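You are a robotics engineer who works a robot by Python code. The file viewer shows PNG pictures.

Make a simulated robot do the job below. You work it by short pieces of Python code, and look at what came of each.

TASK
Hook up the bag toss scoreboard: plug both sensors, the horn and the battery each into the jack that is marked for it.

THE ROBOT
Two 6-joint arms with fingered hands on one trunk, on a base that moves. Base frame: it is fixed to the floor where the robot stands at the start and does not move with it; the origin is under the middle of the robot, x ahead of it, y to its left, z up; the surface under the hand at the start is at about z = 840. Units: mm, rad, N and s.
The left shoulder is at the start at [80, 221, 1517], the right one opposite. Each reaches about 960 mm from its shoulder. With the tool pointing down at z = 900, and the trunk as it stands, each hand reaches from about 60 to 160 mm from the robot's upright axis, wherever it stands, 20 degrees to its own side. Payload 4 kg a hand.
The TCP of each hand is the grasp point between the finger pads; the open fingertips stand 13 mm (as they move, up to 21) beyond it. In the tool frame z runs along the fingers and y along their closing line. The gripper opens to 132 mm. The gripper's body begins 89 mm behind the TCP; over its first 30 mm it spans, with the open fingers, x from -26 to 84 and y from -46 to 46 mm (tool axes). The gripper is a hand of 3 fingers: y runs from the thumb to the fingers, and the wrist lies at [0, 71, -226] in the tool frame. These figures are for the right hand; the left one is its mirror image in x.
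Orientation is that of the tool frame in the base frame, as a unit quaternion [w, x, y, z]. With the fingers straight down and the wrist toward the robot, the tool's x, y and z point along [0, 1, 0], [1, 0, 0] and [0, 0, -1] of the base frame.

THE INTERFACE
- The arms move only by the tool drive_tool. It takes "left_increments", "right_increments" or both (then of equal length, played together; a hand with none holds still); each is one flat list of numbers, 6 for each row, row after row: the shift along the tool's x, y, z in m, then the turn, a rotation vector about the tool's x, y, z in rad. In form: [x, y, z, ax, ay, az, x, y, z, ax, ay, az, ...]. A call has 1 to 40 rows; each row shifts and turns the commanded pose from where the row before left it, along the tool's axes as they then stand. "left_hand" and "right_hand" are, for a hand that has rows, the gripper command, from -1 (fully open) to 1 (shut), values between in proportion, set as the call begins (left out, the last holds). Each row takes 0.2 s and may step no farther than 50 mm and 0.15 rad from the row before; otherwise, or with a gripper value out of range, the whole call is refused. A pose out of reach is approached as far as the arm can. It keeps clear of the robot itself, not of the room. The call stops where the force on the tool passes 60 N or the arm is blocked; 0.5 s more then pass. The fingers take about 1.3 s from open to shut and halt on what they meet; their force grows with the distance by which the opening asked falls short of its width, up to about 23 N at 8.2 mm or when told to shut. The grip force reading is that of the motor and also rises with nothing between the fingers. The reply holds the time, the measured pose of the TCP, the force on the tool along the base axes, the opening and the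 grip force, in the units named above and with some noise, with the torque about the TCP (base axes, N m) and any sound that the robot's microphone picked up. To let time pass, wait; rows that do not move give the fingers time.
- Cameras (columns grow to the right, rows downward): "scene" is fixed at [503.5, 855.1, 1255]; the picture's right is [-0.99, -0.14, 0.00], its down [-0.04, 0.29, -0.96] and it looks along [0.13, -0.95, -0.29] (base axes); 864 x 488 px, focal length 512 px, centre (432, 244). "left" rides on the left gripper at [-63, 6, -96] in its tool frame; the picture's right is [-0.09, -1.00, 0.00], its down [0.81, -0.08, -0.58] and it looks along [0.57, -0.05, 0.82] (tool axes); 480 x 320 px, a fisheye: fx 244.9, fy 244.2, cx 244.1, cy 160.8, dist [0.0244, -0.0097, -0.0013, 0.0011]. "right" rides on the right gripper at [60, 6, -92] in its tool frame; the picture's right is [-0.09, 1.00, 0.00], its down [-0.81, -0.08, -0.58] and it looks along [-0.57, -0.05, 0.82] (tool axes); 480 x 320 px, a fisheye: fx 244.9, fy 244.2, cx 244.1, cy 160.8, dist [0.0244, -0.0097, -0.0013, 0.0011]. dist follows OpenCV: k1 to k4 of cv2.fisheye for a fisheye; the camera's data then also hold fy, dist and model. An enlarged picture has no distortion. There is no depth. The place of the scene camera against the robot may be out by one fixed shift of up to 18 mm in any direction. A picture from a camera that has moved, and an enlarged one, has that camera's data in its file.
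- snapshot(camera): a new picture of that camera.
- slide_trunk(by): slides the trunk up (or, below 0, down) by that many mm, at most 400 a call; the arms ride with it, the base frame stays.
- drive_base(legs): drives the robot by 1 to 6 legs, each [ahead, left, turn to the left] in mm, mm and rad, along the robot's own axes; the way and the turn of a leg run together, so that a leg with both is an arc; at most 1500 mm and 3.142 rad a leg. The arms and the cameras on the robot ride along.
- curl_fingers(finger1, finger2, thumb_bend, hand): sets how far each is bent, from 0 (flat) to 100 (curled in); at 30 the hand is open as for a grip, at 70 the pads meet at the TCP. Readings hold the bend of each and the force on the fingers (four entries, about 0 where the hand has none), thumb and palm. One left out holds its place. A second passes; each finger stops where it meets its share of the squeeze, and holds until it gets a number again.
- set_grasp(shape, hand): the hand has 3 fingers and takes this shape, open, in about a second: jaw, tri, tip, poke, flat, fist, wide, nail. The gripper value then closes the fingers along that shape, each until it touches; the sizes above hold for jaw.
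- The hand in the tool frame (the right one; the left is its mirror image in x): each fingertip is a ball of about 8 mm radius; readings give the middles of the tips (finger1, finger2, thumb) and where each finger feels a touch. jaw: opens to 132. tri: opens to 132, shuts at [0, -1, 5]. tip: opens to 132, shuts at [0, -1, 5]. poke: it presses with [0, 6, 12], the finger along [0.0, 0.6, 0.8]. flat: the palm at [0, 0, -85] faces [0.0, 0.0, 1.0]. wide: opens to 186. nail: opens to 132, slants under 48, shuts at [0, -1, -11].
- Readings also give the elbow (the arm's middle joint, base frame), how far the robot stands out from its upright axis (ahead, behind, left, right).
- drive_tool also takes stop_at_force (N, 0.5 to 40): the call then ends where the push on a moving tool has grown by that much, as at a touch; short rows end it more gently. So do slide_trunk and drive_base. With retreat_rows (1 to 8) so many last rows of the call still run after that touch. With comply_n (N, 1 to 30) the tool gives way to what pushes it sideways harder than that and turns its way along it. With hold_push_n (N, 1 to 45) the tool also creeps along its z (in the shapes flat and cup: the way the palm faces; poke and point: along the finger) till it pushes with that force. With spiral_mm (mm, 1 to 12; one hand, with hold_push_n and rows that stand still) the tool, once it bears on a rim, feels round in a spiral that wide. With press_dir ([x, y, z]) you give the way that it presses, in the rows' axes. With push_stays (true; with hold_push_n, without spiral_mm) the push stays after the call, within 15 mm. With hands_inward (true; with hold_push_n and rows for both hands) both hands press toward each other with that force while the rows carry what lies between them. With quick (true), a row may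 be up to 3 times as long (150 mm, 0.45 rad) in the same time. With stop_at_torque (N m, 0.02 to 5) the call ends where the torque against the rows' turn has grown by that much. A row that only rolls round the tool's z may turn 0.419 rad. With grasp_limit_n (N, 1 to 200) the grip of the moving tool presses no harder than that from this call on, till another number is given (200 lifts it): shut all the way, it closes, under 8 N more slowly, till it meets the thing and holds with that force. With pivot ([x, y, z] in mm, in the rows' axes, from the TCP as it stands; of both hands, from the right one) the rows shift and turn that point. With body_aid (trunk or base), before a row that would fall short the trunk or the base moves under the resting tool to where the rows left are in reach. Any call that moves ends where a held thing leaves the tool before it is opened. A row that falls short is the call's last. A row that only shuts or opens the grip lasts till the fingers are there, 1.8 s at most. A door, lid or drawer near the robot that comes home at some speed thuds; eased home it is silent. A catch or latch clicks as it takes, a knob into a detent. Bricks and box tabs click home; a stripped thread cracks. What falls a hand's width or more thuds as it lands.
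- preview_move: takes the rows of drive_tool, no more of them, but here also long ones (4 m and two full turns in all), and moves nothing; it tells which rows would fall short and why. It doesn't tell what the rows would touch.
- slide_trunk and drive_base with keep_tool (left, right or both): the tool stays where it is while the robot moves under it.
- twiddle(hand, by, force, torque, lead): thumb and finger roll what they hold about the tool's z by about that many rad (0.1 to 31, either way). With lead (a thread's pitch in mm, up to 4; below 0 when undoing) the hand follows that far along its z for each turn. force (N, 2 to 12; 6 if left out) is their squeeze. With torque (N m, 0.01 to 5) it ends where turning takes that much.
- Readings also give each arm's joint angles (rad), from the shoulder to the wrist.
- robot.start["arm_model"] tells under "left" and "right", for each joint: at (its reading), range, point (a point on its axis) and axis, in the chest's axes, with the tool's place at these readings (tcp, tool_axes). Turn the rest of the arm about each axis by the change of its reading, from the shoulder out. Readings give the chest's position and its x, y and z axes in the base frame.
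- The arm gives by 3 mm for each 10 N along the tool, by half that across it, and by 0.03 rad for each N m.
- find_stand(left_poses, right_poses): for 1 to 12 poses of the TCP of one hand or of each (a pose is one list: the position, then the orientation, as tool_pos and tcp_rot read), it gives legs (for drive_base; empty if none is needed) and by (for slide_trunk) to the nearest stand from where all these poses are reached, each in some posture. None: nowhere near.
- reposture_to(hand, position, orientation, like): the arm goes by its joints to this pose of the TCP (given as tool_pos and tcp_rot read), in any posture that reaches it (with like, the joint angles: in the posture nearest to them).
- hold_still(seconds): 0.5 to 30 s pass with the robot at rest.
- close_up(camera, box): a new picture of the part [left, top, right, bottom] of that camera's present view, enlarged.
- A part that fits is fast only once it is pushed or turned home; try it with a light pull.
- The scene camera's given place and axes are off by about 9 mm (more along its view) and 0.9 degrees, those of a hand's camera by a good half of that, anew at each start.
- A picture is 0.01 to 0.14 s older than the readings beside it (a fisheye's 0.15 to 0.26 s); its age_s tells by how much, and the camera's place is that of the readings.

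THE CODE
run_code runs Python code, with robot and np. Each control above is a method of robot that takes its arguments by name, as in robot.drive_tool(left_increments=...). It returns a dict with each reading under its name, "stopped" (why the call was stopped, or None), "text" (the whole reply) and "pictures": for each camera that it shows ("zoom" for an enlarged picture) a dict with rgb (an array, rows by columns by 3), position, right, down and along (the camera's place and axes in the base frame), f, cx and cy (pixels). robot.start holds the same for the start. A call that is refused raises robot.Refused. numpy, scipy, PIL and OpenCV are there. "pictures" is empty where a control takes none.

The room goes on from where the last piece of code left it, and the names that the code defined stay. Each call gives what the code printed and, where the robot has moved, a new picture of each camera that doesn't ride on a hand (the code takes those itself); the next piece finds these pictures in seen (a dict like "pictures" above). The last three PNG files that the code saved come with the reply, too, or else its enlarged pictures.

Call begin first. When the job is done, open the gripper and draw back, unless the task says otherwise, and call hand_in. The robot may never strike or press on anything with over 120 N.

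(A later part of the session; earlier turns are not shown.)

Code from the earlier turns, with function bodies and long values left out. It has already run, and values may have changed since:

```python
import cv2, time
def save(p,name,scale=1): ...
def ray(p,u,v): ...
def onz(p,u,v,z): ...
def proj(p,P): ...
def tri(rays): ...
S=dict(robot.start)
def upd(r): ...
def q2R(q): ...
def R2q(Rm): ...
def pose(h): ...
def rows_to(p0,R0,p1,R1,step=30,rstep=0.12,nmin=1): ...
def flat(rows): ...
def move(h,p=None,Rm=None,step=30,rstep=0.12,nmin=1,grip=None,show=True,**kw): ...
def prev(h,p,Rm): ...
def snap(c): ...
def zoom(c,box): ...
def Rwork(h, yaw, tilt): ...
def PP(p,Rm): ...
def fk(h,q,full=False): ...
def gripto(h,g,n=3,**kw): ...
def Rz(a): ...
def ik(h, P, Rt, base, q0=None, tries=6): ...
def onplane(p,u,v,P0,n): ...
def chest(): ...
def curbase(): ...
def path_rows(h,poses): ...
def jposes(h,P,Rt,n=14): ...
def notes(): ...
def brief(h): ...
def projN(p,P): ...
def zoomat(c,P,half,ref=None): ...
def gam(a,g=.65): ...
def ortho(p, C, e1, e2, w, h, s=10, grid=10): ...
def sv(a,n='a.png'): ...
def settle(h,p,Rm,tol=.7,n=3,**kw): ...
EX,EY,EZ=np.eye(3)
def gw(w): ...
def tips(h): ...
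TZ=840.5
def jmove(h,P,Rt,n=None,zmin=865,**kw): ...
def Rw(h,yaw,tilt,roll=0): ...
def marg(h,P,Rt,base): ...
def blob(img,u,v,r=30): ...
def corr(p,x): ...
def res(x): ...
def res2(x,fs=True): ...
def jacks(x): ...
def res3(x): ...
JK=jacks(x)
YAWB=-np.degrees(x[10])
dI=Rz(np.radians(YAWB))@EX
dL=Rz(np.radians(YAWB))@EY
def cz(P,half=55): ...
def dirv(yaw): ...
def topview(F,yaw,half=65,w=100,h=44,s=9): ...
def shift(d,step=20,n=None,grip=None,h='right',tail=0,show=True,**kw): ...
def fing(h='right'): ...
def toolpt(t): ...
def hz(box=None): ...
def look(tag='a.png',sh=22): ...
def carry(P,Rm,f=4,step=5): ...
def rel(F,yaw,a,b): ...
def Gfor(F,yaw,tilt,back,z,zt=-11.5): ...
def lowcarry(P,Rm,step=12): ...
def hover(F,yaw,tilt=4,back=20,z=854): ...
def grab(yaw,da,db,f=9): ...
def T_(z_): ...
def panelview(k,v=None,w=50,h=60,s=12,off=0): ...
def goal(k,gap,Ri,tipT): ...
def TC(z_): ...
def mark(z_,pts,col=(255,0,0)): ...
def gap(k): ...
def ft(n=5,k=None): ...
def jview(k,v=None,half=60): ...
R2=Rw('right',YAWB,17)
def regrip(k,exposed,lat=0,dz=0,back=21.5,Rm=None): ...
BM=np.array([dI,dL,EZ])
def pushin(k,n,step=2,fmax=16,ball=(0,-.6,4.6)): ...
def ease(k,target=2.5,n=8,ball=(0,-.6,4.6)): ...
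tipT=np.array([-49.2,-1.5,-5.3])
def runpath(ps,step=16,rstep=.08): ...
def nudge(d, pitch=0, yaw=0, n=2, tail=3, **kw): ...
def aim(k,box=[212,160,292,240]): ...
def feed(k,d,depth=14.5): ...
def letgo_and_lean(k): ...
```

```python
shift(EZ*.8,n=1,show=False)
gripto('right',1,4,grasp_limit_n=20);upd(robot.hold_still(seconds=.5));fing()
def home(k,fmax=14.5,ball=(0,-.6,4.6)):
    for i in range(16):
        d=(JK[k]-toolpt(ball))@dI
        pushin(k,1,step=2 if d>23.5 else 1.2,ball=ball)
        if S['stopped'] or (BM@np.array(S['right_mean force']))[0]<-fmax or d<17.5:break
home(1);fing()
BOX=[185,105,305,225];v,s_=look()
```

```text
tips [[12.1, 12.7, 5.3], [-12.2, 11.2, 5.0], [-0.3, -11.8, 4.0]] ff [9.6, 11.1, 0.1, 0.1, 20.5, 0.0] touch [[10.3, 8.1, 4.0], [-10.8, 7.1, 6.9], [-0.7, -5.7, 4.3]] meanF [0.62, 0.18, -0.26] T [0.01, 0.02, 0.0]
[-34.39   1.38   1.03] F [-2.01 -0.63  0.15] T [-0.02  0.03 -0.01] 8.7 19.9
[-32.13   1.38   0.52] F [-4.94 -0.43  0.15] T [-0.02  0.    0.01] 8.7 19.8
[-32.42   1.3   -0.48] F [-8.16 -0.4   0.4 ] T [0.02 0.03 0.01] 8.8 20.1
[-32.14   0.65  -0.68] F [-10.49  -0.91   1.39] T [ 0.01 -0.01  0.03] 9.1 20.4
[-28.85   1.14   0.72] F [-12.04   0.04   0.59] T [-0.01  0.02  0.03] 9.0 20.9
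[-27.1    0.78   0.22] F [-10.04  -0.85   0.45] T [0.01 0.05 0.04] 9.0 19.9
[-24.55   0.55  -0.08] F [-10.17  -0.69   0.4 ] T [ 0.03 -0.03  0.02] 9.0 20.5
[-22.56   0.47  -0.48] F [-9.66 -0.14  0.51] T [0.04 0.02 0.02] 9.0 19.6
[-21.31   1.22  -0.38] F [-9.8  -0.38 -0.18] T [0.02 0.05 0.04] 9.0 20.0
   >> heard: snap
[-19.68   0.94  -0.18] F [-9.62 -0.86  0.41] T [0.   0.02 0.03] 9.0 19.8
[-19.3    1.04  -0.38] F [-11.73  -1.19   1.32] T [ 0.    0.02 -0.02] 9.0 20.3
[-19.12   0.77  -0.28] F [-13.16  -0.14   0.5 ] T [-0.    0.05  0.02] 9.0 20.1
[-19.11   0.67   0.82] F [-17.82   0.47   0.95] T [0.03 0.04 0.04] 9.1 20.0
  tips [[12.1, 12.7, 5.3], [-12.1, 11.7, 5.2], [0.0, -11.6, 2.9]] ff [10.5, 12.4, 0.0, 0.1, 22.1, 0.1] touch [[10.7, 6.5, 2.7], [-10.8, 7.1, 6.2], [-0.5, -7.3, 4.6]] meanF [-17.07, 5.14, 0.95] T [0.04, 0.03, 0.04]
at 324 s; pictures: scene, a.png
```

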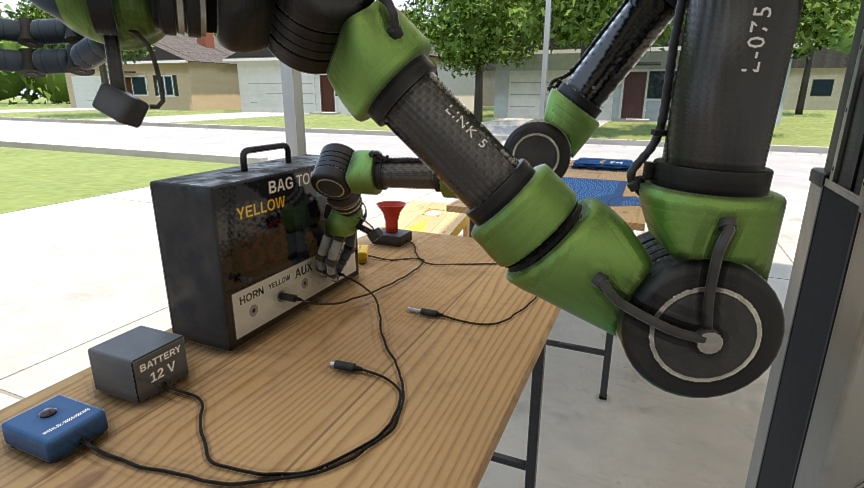

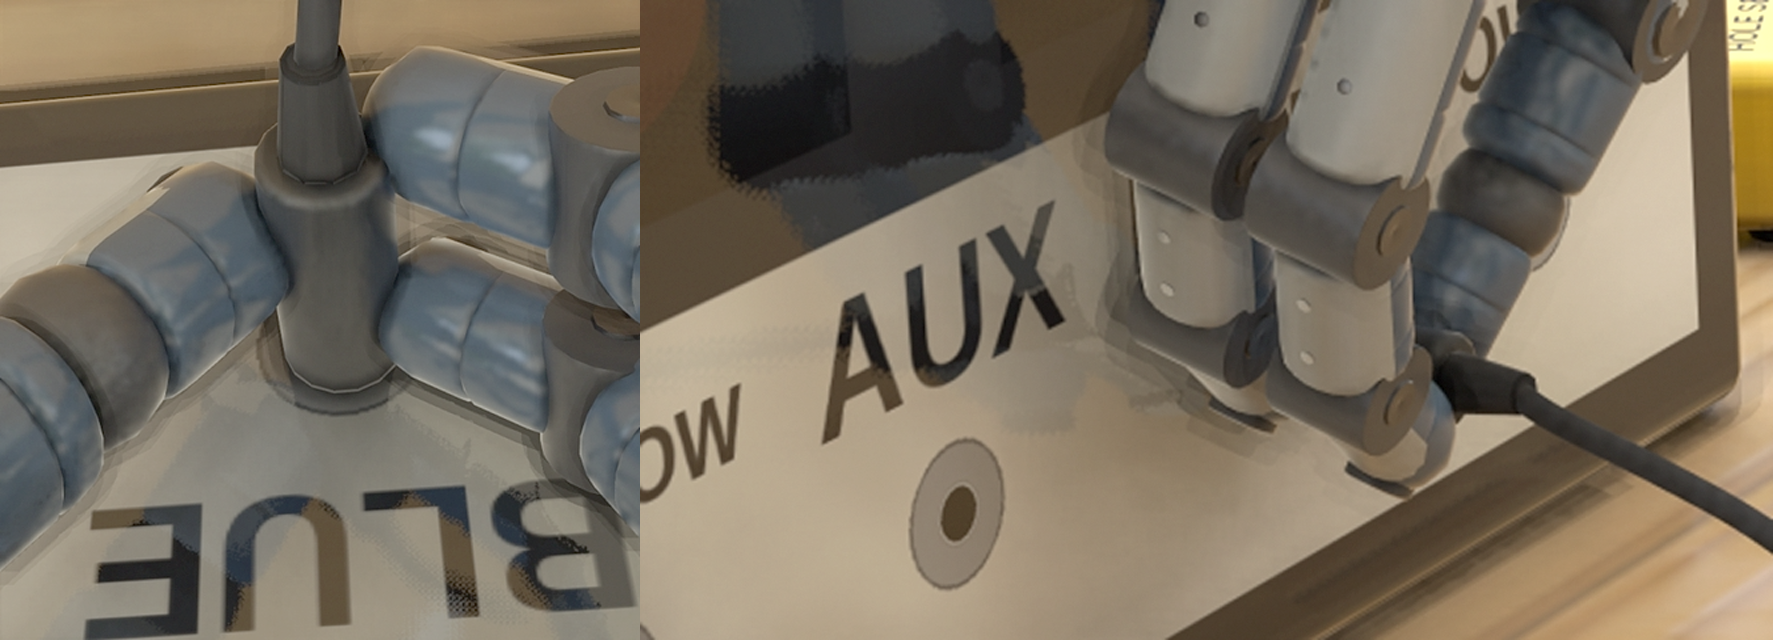

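```python
def finish(k):
    ease(k)
    shift(dI*.8,n=1,show=False)
    gripto('right',gw(32),5)
    shift(-dI*14+EZ*45,step=8,show=False);shift(-dI*50+EZ*10,step=15)
finish(1)
upd(robot.set_grasp(shape='nail',hand='right'))
Fc=np.array([652,-27,TZ+7]);yc=-12
move('right',Gfor(Fc,yc,8,20,930),Rw('right',yc,8),grip=gw(28))
s_=zoomat('scene',JK[2]-dI*20,40);sv(gam(s_['rgb'],.8))
move('right',Gfor(Fc,yc,4,20,876),Rw('right',yc,4),nmin=4)
upd(robot.hold_still(seconds=.6))
a,v=topview(Fc,yc,70,110,70,9);sv(a,'c.png');print(S['right_joint angles'])
```

```text
ease [-19.32   0.74   0.91] [-14.89  -1.19   0.45]
ease [-19.51   0.69   0.82] [-11.21  -1.23   1.71]
ease [-19.5    0.67   0.82] [-6.19 -1.16  0.07]
ease [-19.68   0.62   0.82] [-3.58 -0.99  0.24]
ease [-20.01   0.73   0.93] [ 0.83 -1.31  0.19]
ease [-21.04   1.5    0.93] [ 2.79 -1.73  0.01]
right t 334.9 pos [775.7 -63.4 953.8] x [-0.92  0.25 -0.29] z [ 0.28 -0.08 -0.95] F [-1.2, 0.2, -0.6] w 31.4 gf 0.0 stop None
right t 337.4 pos [635.  -23.7 929.4] x [-0.97  0.2  -0.14] z [ 0.14 -0.03 -0.99] F [-0.4, -0.5, 0.6] w 32.1 gf 2.4 stop None
right t 338.8 pos [632.4 -22.1 876.7] x [-0.98  0.21 -0.07] z [ 0.07 -0.01 -1.  ] F [0.8, -0.3, -0.4] w 27.8 gf 0.1 stop None
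[-0.243, -0.017, 0.0, 1.717, -0.705, -1.731, -1.47]
at 339 s; pictures: scene, a.png, c.png
```

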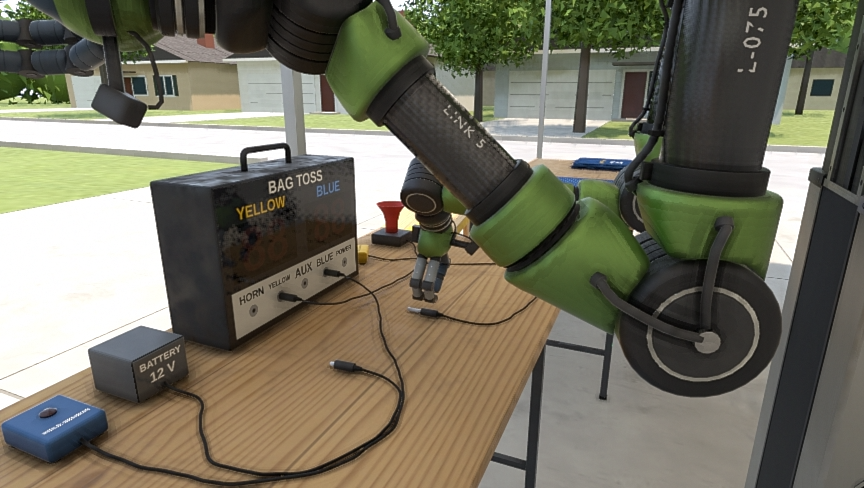

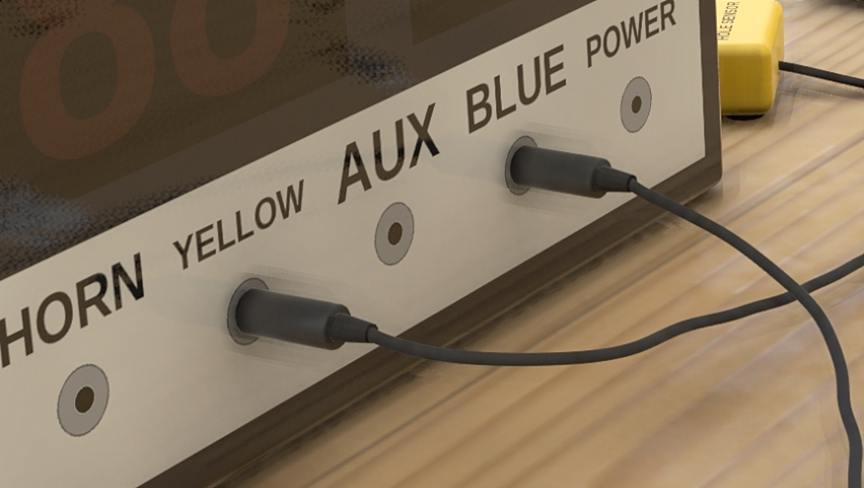

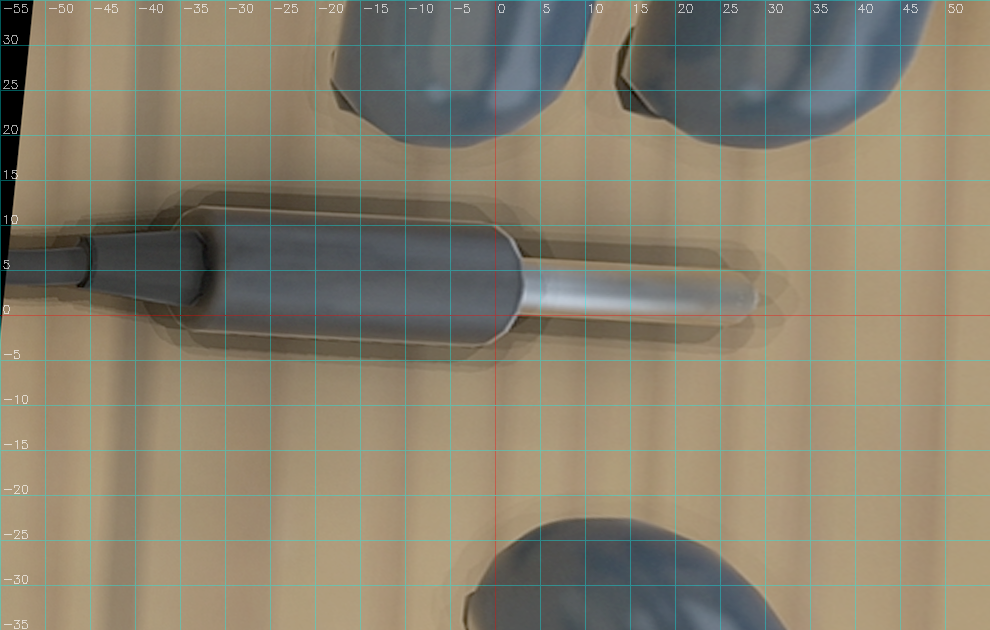

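```python
Fc=rel(Fc,yc,-1.3,3.4);yc=-15
hover(Fc,yc,tilt=4.5)
Ri=Rw('right',YAWB,6)
wp=[(pose('right')[0]+[0,0,15],Ri),([700,55,874],Ri),([775,130,886],Ri),(goal(4,16,Ri,tipT),Ri),(goal(4,-18,Ri,tipT),Ri)]
print(robot.preview_move(right_increments=flat(path_rows('right',wp)))['text'])
for p,Rm in wp:print(marg('right',p,Rm,curbase()))
print(marg('right',JK[4]-dI*19+EZ*4,R2,curbase()))
```

```text
right t 341.6 pos [633.  -18.3 853.5] x [-0.96  0.25 -0.07] z [ 0.07 -0.01 -1.  ] F [0.4, 0.5, -0.6] w 26.3 gf 0.1 stop None
TCP rel -19.128155745477343 0.15868915671725653 yaw -14.598341310897359
right hand would fall short: row 10 (row 10: the arm is stretched; short by 24.0 mm and 0.0 rad; the last pose is in reach with the trunk moved by -50.0 mm; with body_aid the robot looks for a place from which the rows are in reach)
right fingertips at the last pose, as now bent (base frame): [[880.0, 147.0, 891.0], [903.0, 140.0, 893.0], [880.0, 102.0, 893.0]]
(np.float64(1.69), np.float64(0.27))
(np.float64(1.47), np.float64(0.18))
(np.float64(1.13), np.float64(0.17))
(np.float64(0.5), np.float64(0.41))
None
(np.float64(0.52), np.float64(0.51))
at 342 s; pictures: scene, c.png
```

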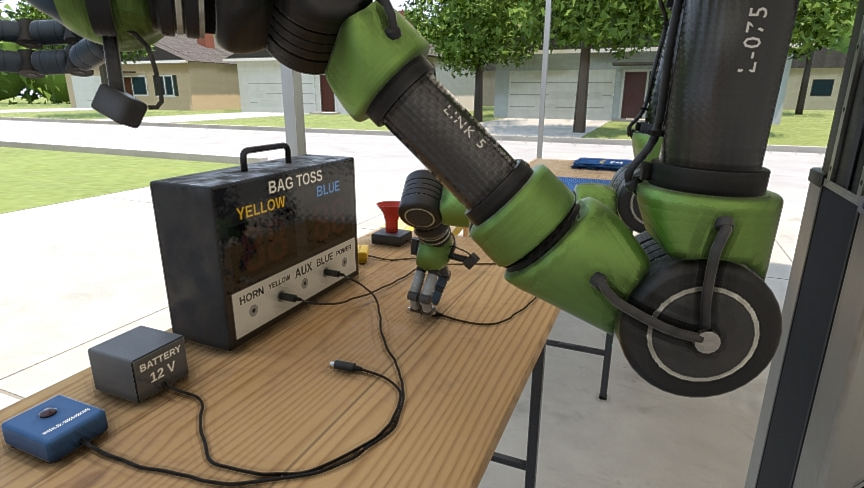

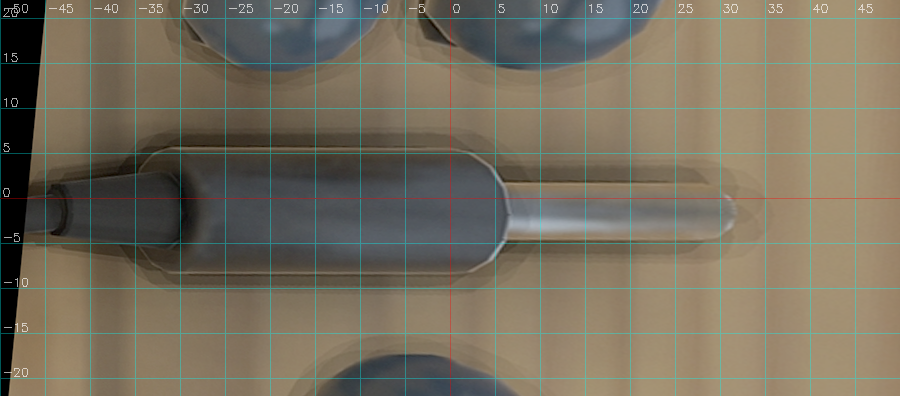

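```python
b0=curbase();print(b0)
Rm8=Rw('right',YAWB,9)
for dz in(-30,-45,-60):
    b=(b0[0],b0[1],b0[2],b0[3]+dz)
    print(dz,[(None if m is None else (float(m[0]),float(m[1]))) for m in[marg('right',p,Rm,b) for p,Rm in[(pose('right')[0],Ri),([700,45,872],Rm8),([740,85,882],Rm8),([790,125,884],Rm8),(goal(4,16,Ri,tipT),Ri),(goal(4,-20,Ri,tipT),Ri),(goal(4,-16,Ri,tipT)+EZ*30,Ri),(JK[4]-dI*42+EZ*30,R2)]]])
```

```text
(233.6, 293.3, -0.274, 1471.9)
-30 [(1.74, 0.23), (1.59, 0.16), (1.45, 0.12), (1.2, 0.15), (0.71, 0.29), None, (0.56, 0.32), (0.98, 0.27)]
-45 [(1.78, 0.2), (1.63, 0.12), (1.49, 0.09), (1.24, 0.11), (0.78, 0.24), (0.32, 0.44), (0.65, 0.27), (1.03, 0.24)]
-60 [(1.82, 0.17), (1.67, 0.09), (1.53, 0.06), (1.28, 0.08), (0.85, 0.2), (0.5, 0.35), (0.72, 0.22), (1.07, 0.21)]
at 342 s; pictures: none, as the robot has not moved
```

```python
shift([0,0,30],step=10,show=False)
upd(robot.slide_trunk(by=-55,keep_tool='right'));brief('right');print(curbase(),S['left_tool_pos'],S['left_elbow'],S['right_elbow'])
Fc=rel(Fc,yc,.5,-1.3)
hover(Fc,yc,tilt=4.5)
Rm8=Rw('right',YAWB,8.5)
wp=[(pose('right')[0]+[0,0,10],Ri),([700,45,872],Rm8),([790,125,884],Rm8),(goal(4,16,Ri,tipT),Ri),(goal(4,-20,Ri,tipT),Ri)]
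print(robot.preview_move(right_increments=flat(path_rows('right',wp)))['text'])
```

```text
right t 344.2 pos [632.8 -18.1 883.8] x [-0.96  0.25 -0.07] z [ 0.07 -0.01 -1.  ] F [0.0, 0.0, 0.8] w 26.3 gf 0.1 stop None
(233.6, 293.3, -0.274, 1418.5) [875.0, 527.9, 1230.4] [372.9, 485.7, 1042.4] [292.0, 61.9, 1042.5]
right t 346.6 pos [634.8 -20.  854.6] x [-0.96  0.26 -0.07] z [ 0.07 -0.02 -1.  ] F [0.8, 0.5, 0.3] w 26.3 gf 0.1 stop None
TCP rel -17.4494968814828 0.28248953321036224 yaw -15.311672078326792
every row is in reach
right fingertips at the last pose, as now bent (base frame): [[880.0, 148.0, 891.0], [903.0, 142.0, 894.0], [880.0, 103.0, 894.0]]
at 347 s; pictures: scene, c.png
```

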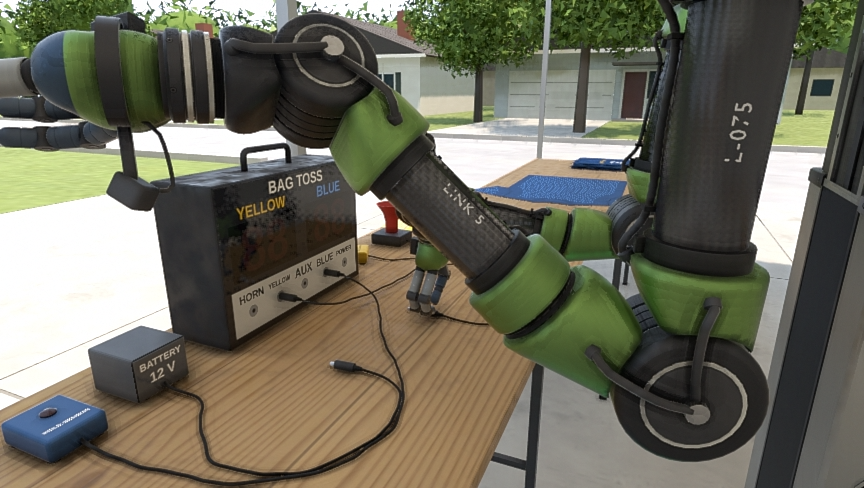

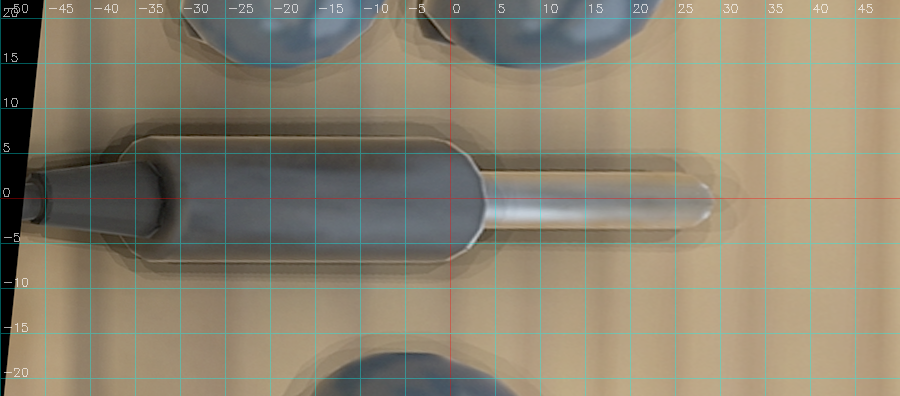

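```python
BOX=[185,125,305,245]
g0=grab(yc,.5,0)
shift([0,0,14],step=4)
Ri=Rw('right',YAWB,6)
if S['right_gripper_width']>8:
    r=runpath([([670,10,870],Rm8),([715,60,878],Rm8),([790,125,885],Rm8),(goal(4,16,Ri,tipT)+EZ*1.5,Ri)])
    if not r['stopped']:
        upd(robot.hold_still(seconds=.5));move('right',goal(4,6,Ri,tipT)+EZ*1.5,Ri,nmin=2);upd(robot.hold_still(seconds=.5))
fing();g1=hz()
sv(cv2.resize(np.hstack([mark(g0,[tipT]),mark(g1,[tipT,tipT+Ri.T@dI*6])]),None,fx=1.8,fy=1.8,interpolation=cv2.INTER_CUBIC));print(BM@(toolpt(tipT)-JK[4]))
```

```text
right t 349.9 pos [633.7 -20.4 839.4] x [-0.96  0.26 -0.07] z [ 0.07 -0.02 -1.  ] F [-0.4, 0.3, 1.7] w 26.3 gf 0.1 stop stopped in row 9 (right hand): the force on the tool changed by as much as was asked; the commanded pose now lies on the row's line, as far along as the tool got
   >> stopped in row 9 (right hand): the force on the tool changed by as much as was asked; the commanded pose now lies on the row's line, as far along as the tool got
right t 351.6 pos [633.7 -20.6 837.9] x [-0.96  0.26 -0.08] z [ 0.07 -0.02 -1.  ] F [0.4, -0.7, 2.8] w 9.9 gf 8.5 stop None
  tips [[11.7, 12.7, -11.0], [-12.0, 12.5, -11.1], [0.0, -12.1, -13.8]] ff [4.2, 4.3, 0.0, 0.1, 8.8, 0.0] touch [[11.4, 7.4, -11.0], [-11.2, 7.5, -9.0], [-0.5, -7.0, -10.2]] meanF [0.09, -0.32, 1.26] T [0.03, -0.03, -0.01]
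right t 353.0 pos [633.  -20.4 849.5] x [-0.96  0.26 -0.07] z [ 0.07 -0.02 -1.  ] F [0.2, 0.5, 0.8] w 9.5 gf 8.7 stop None
right t 357.7 pos [853.4 133.2 884. ] x [-0.96  0.26 -0.11] z [ 0.11 -0.03 -0.99] F [-0.3, -0.3, 0.5] w 9.4 gf 8.5 stop None
right t 359.1 pos [863.1 132.2 883.7] x [-0.96  0.26 -0.1 ] z [ 0.1  -0.03 -0.99] F [1.2, 0.0, 0.1] w 9.5 gf 9.2 stop None
  tips [[11.7, 12.7, -11.0], [-12.0, 12.7, -11.1], [-0.5, -13.3, -13.2]] ff [4.3, 4.0, 0.0, 0.0, 8.1, 0.1] touch [[11.9, 7.7, -10.8], [-10.8, 6.8, -9.2], [0.3, -7.2, -10.6]] meanF [-0.33, -0.09, -0.14] T [0.02, -0.04, 0.03]
[-5.9   1.76  1.79]
at 360 s; pictures: scene, a.png
```

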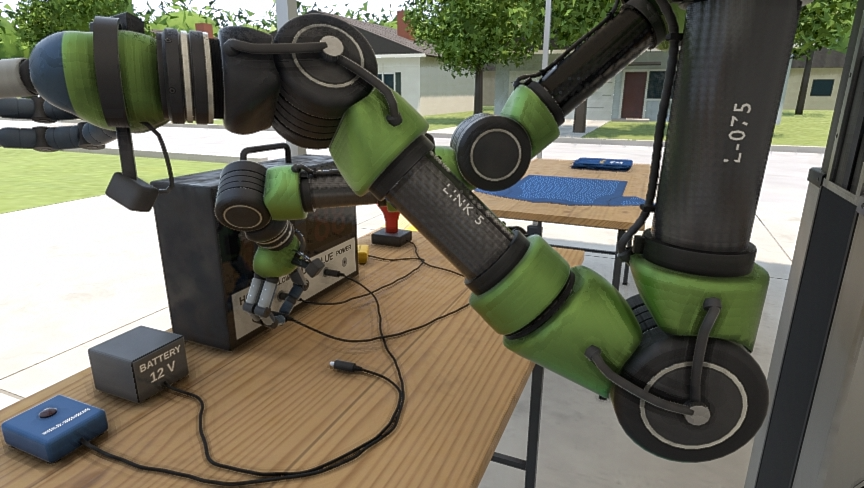

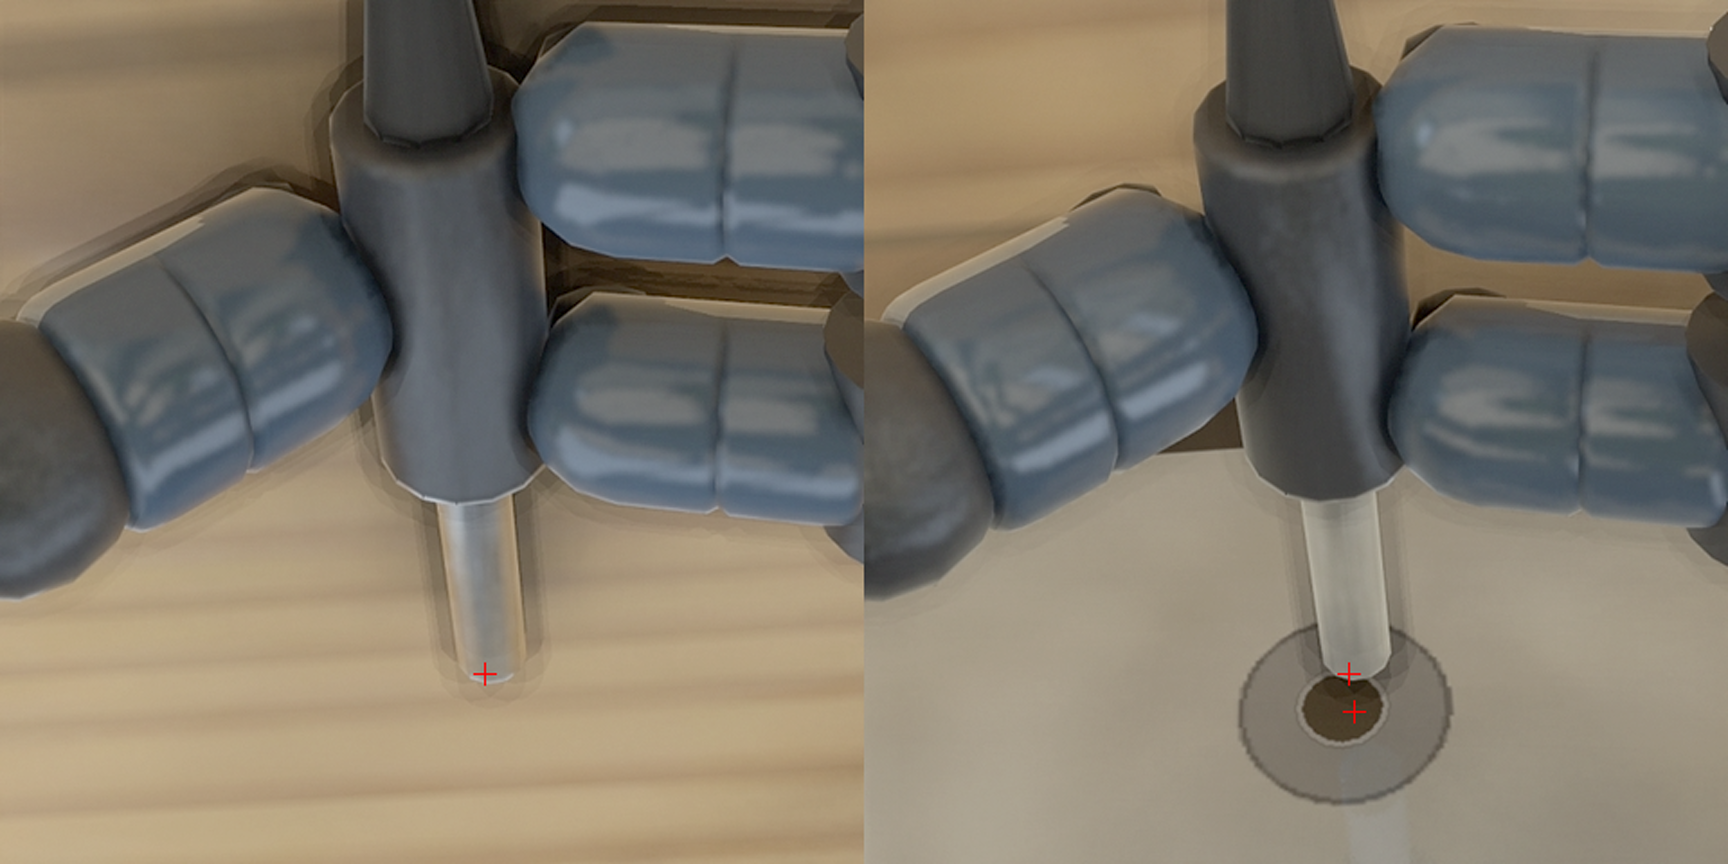

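```python
nudge([2,-1.6,1.6],pitch=-.8)
g=aim(4)
```

```text
right t 360.7 pos [864.7 130.3 885.3] x [-0.96  0.26 -0.09] z [ 0.09 -0.03 -1.  ] F [0.1, 0.7, -0.7] w 10.0 gf 8.5 stop None
[-3.89  0.97  3.04] 10.0
at 361 s; pictures: scene, a.png
```

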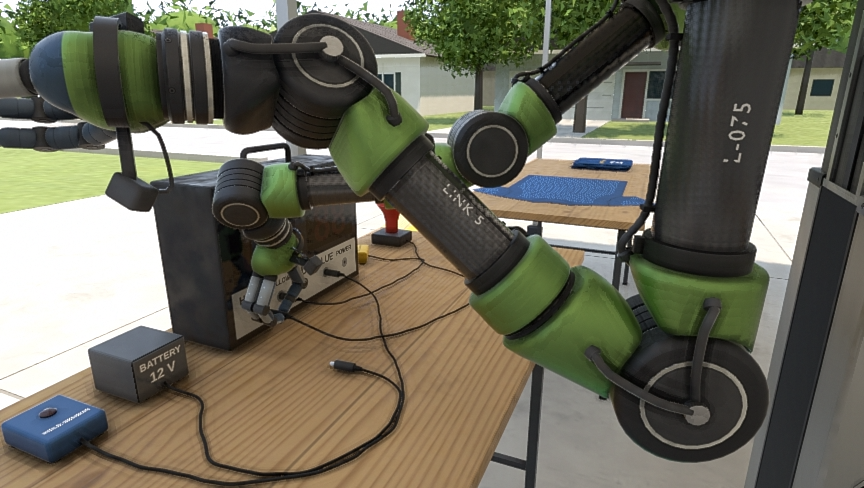

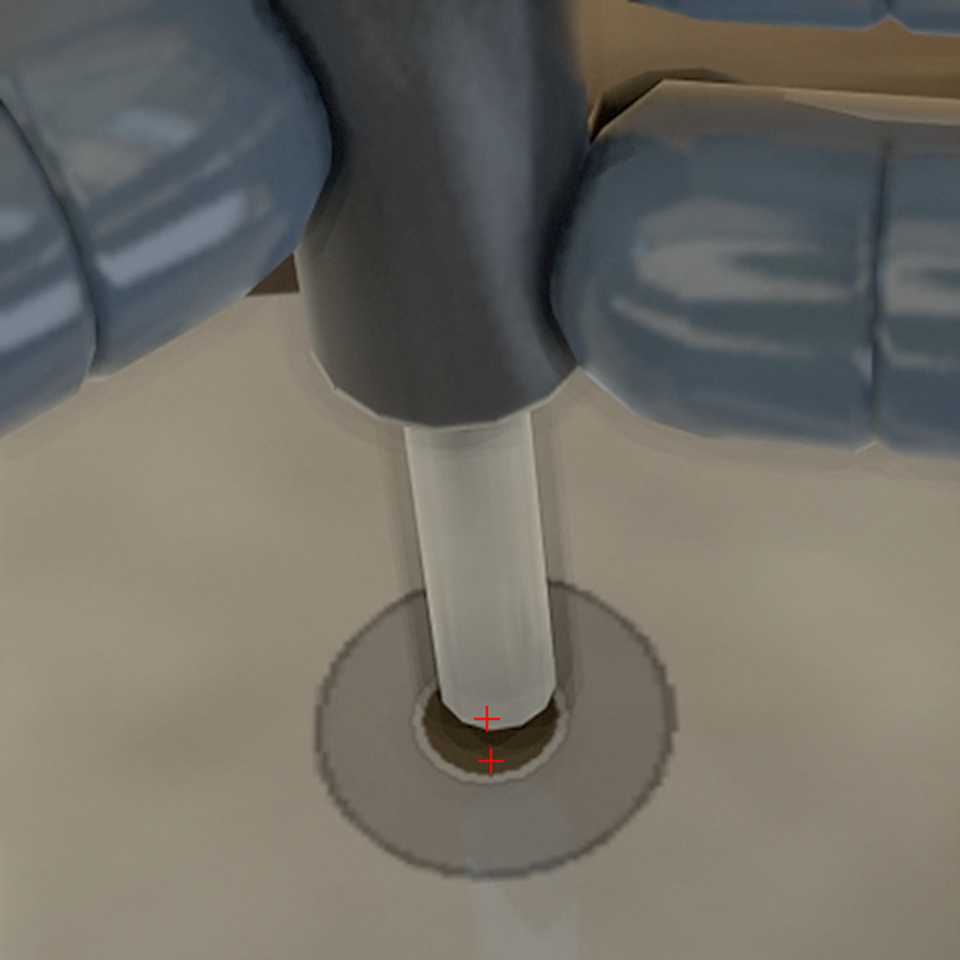

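```python
print(feed(4,(-.6,-1.7),depth=15.5));fing()
v,s_=look()
```

```text
right t 361.4 pos [865.8 128.7 883.8] x [-0.96  0.26 -0.09] z [ 0.09 -0.03 -1.  ] F [0.8, -0.1, 0.0] w 10.0 gf 9.1 stop None
right t 363.6 pos [877.7 126.4 883.5] x [-0.96  0.26 -0.09] z [ 0.09 -0.03 -1.  ] F [-0.7, 0.6, -0.1] w 9.9 gf 9.0 stop None
gap -9.673967809858976
[11.36 -1.    0.63] F [-0.16 -0.48 -0.21] T [ 0.03 -0.04  0.  ] 9.9 20.0
[13.17 -0.81  1.74] F [-2.78 -0.38 -0.83] T [ 0.   -0.01 -0.03] 9.9 19.9
[15.55 -0.88  1.84] F [-3.19 -0.1  -0.24] T [-0.01 -0.03  0.  ] 9.9 20.0
True
  tips [[12.0, 12.0, -11.8], [-12.0, 12.7, -11.1], [-0.4, -12.1, -13.1]] ff [8.2, 8.4, 0.1, 0.1, 16.3, 0.0] touch [[11.8, 6.2, -11.2], [-12.6, 6.4, -10.7], [-0.3, -6.1, -10.6]] meanF [-3.1, 0.74, -0.24] T [-0.02, -0.03, 0.0]
at 368 s; pictures: scene, a.png
```

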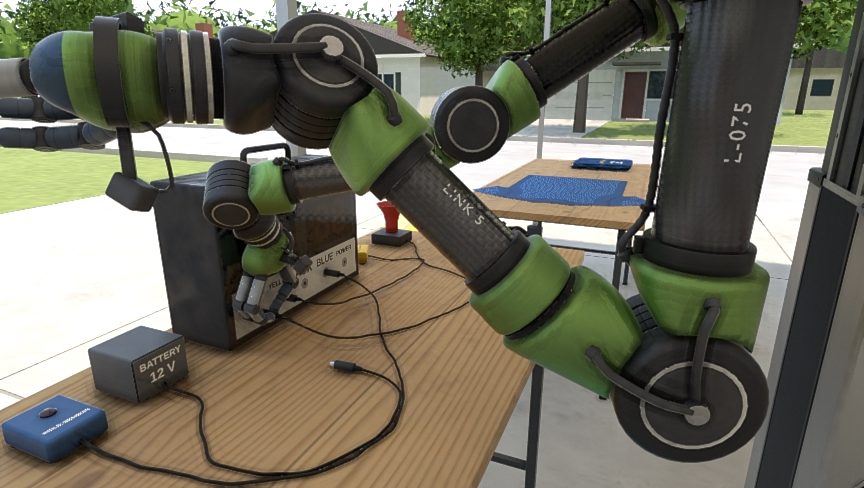

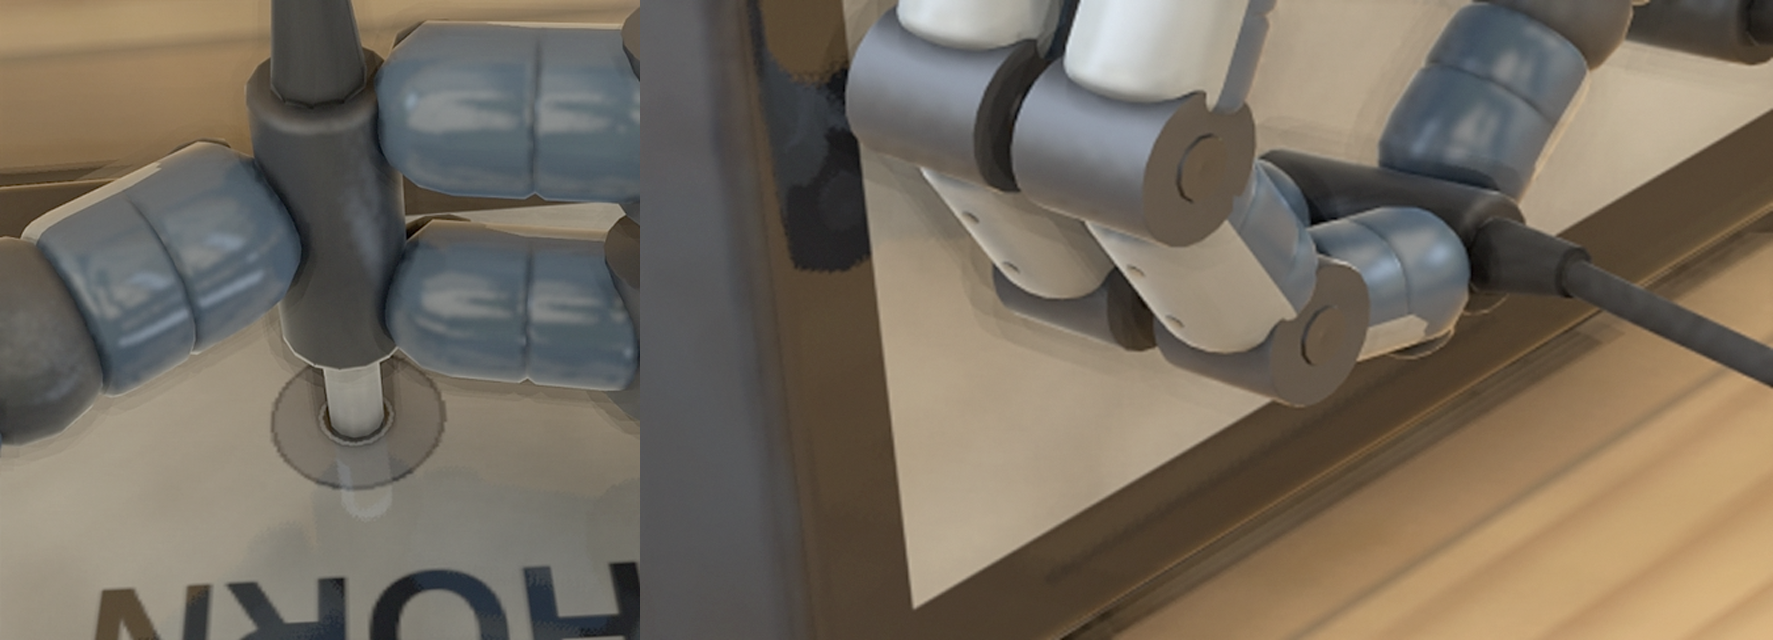

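```python
pushin(4,1,step=2.2,ball=tipT)
letgo_and_lean(4)
```

```text
[17.74 -0.08  0.84] F [-3.04  0.33 -0.7 ] T [ 0.   -0.01  0.  ] 9.9 20.1
right t 378.0 pos [875.  126.6 921.7] x [-0.92  0.25 -0.29] z [ 0.28 -0.07 -0.96] F [0.6, 0.4, -0.3] w 29.5 gf 0.2 stop None
at 379 s; pictures: scene, c.png, a.png
```

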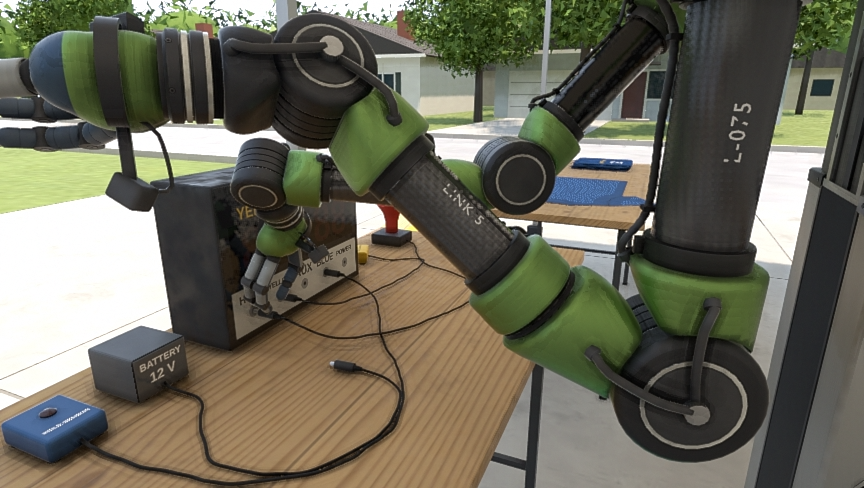

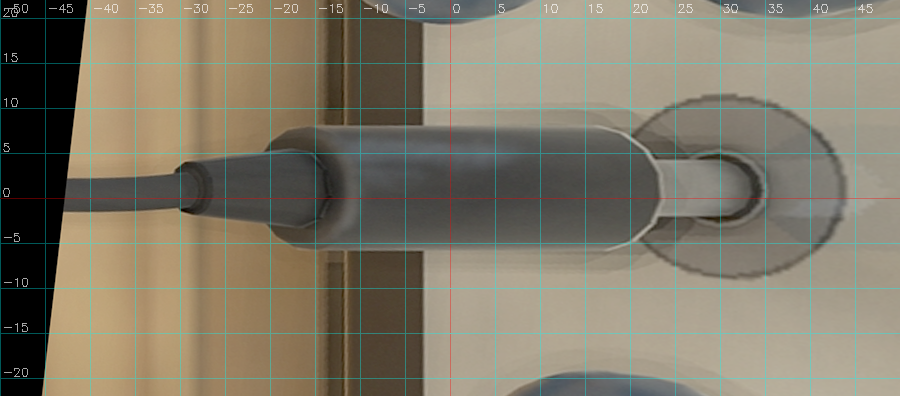

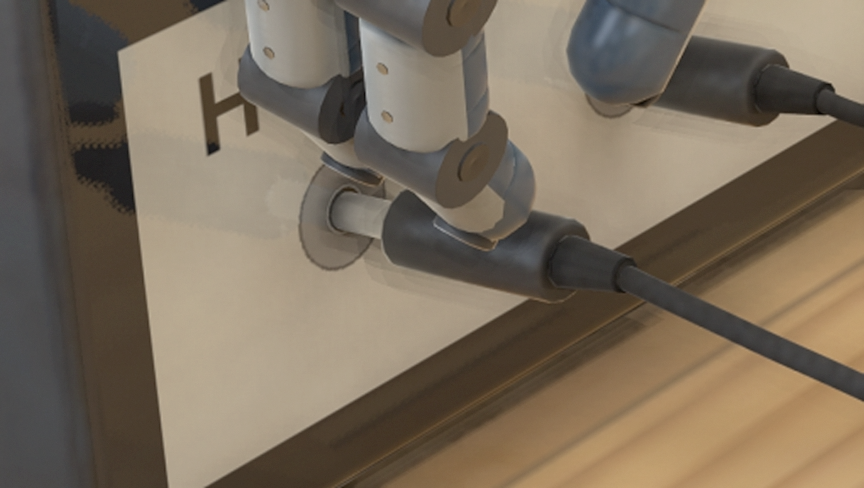

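```python
regrip(4,13.4,lat=.5)
```

```text
ball centre rel [-36.04  -1.61   1.44]
right t 380.7 pos [878.3 123.1 897.9] x [-0.92  0.25 -0.29] z [ 0.28 -0.08 -0.96] F [0.5, 0.5, -0.2] w 24.4 gf 0.1 stop None
at 381 s; pictures: scene, c.png
```

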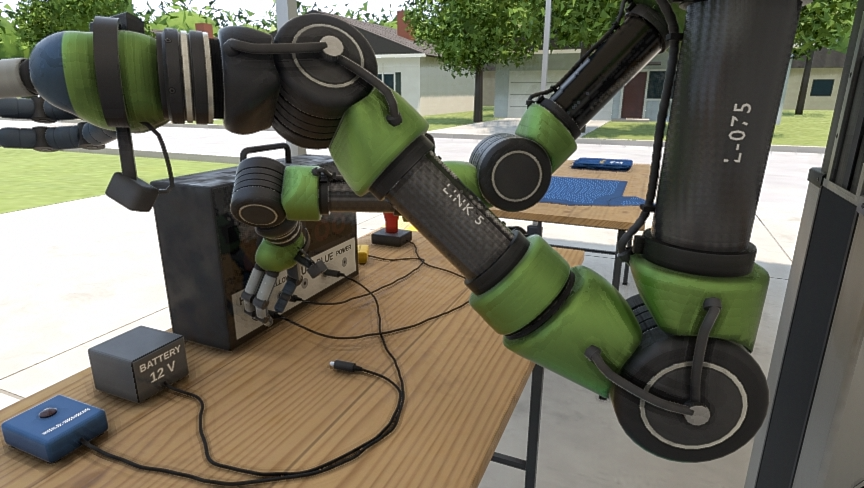

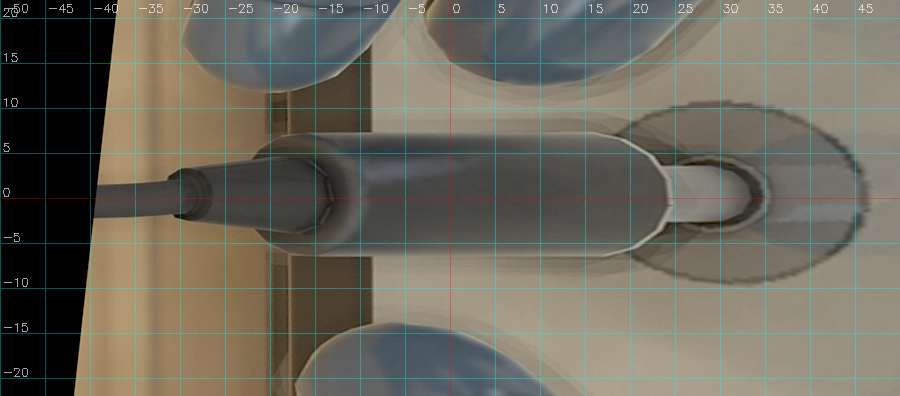

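```python
shift(-EZ*1.2+dL*1.3,n=2,show=False)
gripto('right',1,4,grasp_limit_n=20);upd(robot.hold_still(seconds=.5));fing()
home(4);fing()
BOX=[185,105,305,225];v,s_=look()
```

```text
tips [[11.3, 12.4, 4.8], [-11.1, 11.9, 5.2], [0.1, -13.1, 2.7]] ff [9.2, 8.4, 0.0, 0.0, 17.2, 0.0] touch [[9.5, 7.5, 4.4], [-10.9, 5.6, 5.9], [-0.4, -6.8, 3.2]] meanF [0.27, 0.13, -0.36] T [-0.02, 0.04, -0.01]
[-34.81   1.41   0.34] F [-3.27 -0.08  0.12] T [-0.01  0.03  0.01] 11.4 19.8
[-34.49   1.39   0.24] F [-5.67 -0.71  0.79] T [0.01 0.   0.01] 11.4 20.0
[-31.79   0.99   0.14] F [-7.25 -0.25  0.44] T [-0.02 -0.01 -0.01] 11.4 20.0
[-30.18   0.3    0.53] F [-11.42  -0.66   1.48] T [-0.02  0.05  0.  ] 11.1 20.0
[-29.68  -0.4    0.43] F [-14.47  -1.98   2.55] T [-0.    0.01 -0.01] 11.4 20.3
[-26.76  -0.02   0.93] F [-8.94 -0.74  0.6 ] T [-0.01  0.06 -0.01] 11.4 20.1
[-24.08   0.82   2.33] F [-8.98 -0.41  0.25] T [-0.01  0.05  0.  ] 11.3 20.2
[-21.63   0.56   0.93] F [-9.   -1.17  0.39] T [-0.02  0.    0.  ] 10.6 20.3
[-21.39   0.83   0.73] F [-8.97 -0.01  0.7 ] T [-0.02  0.03 -0.02] 10.6 20.3
   >> heard: snap
[-20.39   1.31   0.63] F [-10.75   0.3    1.77] T [-0.06  0.03  0.01] 10.6 20.2
[-20.16   1.57   0.83] F [-13.26  -0.88   1.03] T [-0.04  0.06 -0.01] 10.6 19.3
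[-20.09   1.7    0.83] F [-14.22  -1.69   2.15] T [-0.01  0.02 -0.04] 10.6 19.9
[-20.18   0.12   0.53] F [-18.31  -0.12   2.83] T [0.   0.02 0.  ] 11.4 20.3
  tips [[11.7, 11.9, 4.7], [-12.1, 11.2, 4.0], [0.1, -13.1, 2.7]] ff [10.3, 10.8, 0.0, 0.0, 21.0, 0.0] touch [[10.8, 7.6, 3.3], [-11.1, 5.7, 5.9], [0.5, -6.8, 3.4]] meanF [-17.7, 4.7, 2.83] T [0.01, 0.02, 0.0]
at 399 s; pictures: scene, a.png
```

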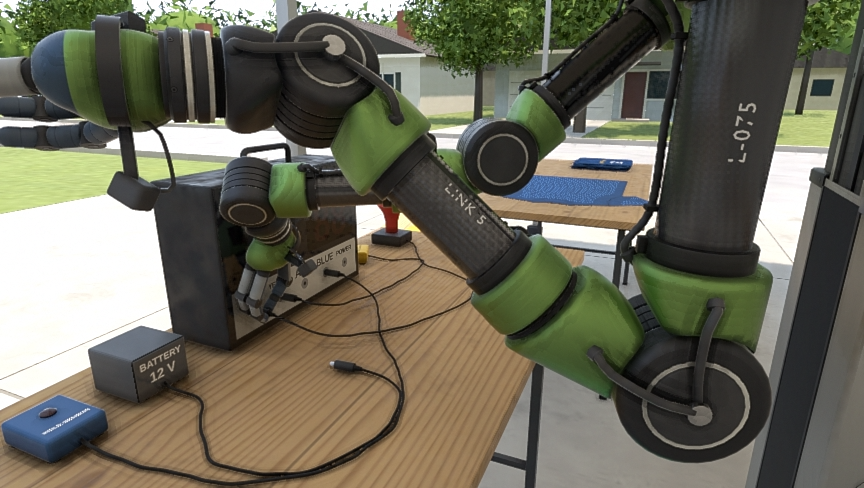

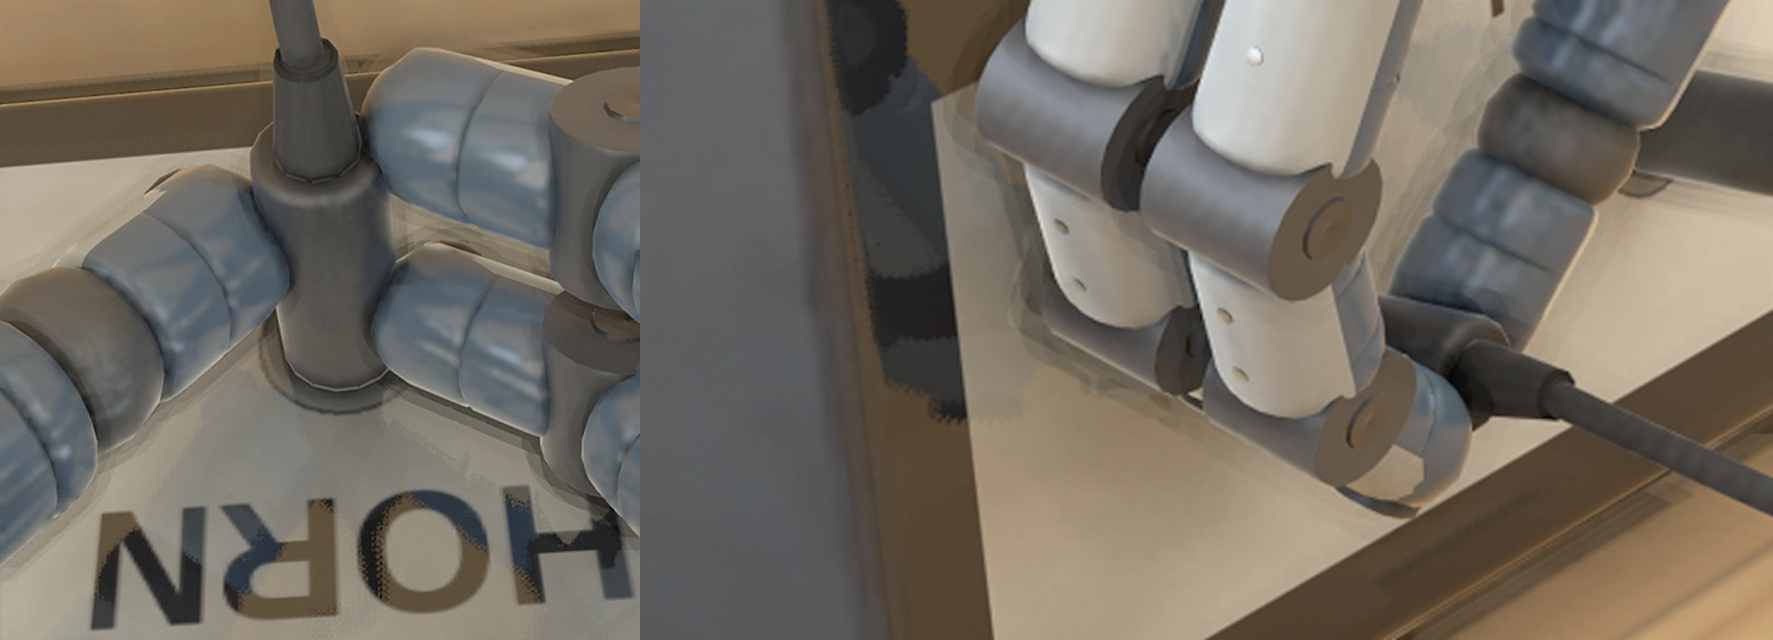

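```python
finish(4)
upd(robot.slide_trunk(by=70,keep_tool='right'));brief('right');print(curbase())
upd(robot.set_grasp(shape='nail',hand='right'))
sc=snap('scene');Fa=onz(sc,334,364.5,TZ+7)+[6,6,0];Fa2=onz(sc,353,367,TZ+7)+[6,6,0];print(Fa,Fa2)
ya=-10
for t in(4,8):print(marg('right',Gfor(Fa,ya,t,20,876),Rw('right',ya,t),curbase()),marg('right',Gfor(Fa,ya,t,20,840),Rw('right',ya,t),curbase()))
s_=zoomat('scene',JK[3]-dI*60,60);sv(gam(s_['rgb'],.8))
```

```text
ease [-20.3    0.19   0.53] [-15.59  -1.53   2.43]
ease [-20.58   0.11   0.73] [-10.95  -0.65   0.65]
ease [-21.06  -0.74   1.03] [-7.4  -1.01 -0.3 ]
ease [-21.4   -0.63   1.14] [-2.95 -1.74 -0.17]
ease [-21.57  -0.67   1.14] [ 0.66 -1.03 -0.14]
ease [-20.49  -0.48   0.04] [ 2.13 -1.1   0.2 ]
right t 410.0 pos [831.4 137.9 953.9] x [-0.92  0.25 -0.29] z [ 0.28 -0.08 -0.96] F [0.0, 0.4, 0.5] w 31.9 gf 0.1 stop None
right t 411.7 pos [831.4 138.1 953.8] x [-0.92  0.25 -0.29] z [ 0.28 -0.08 -0.96] F [-0.2, -0.5, 0.2] w 31.9 gf 0.1 stop None
(233.6, 293.3, -0.274, 1487.3)
[753.83 193.99 847.5 ] [722.94 197.06 847.5 ]
(np.float64(1.11), np.float64(0.16)) (np.float64(0.96), np.float64(0.26))
(np.float64(1.17), np.float64(0.18)) (np.float64(1.02), np.float64(0.27))
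at 413 s; pictures: scene, a.png
```

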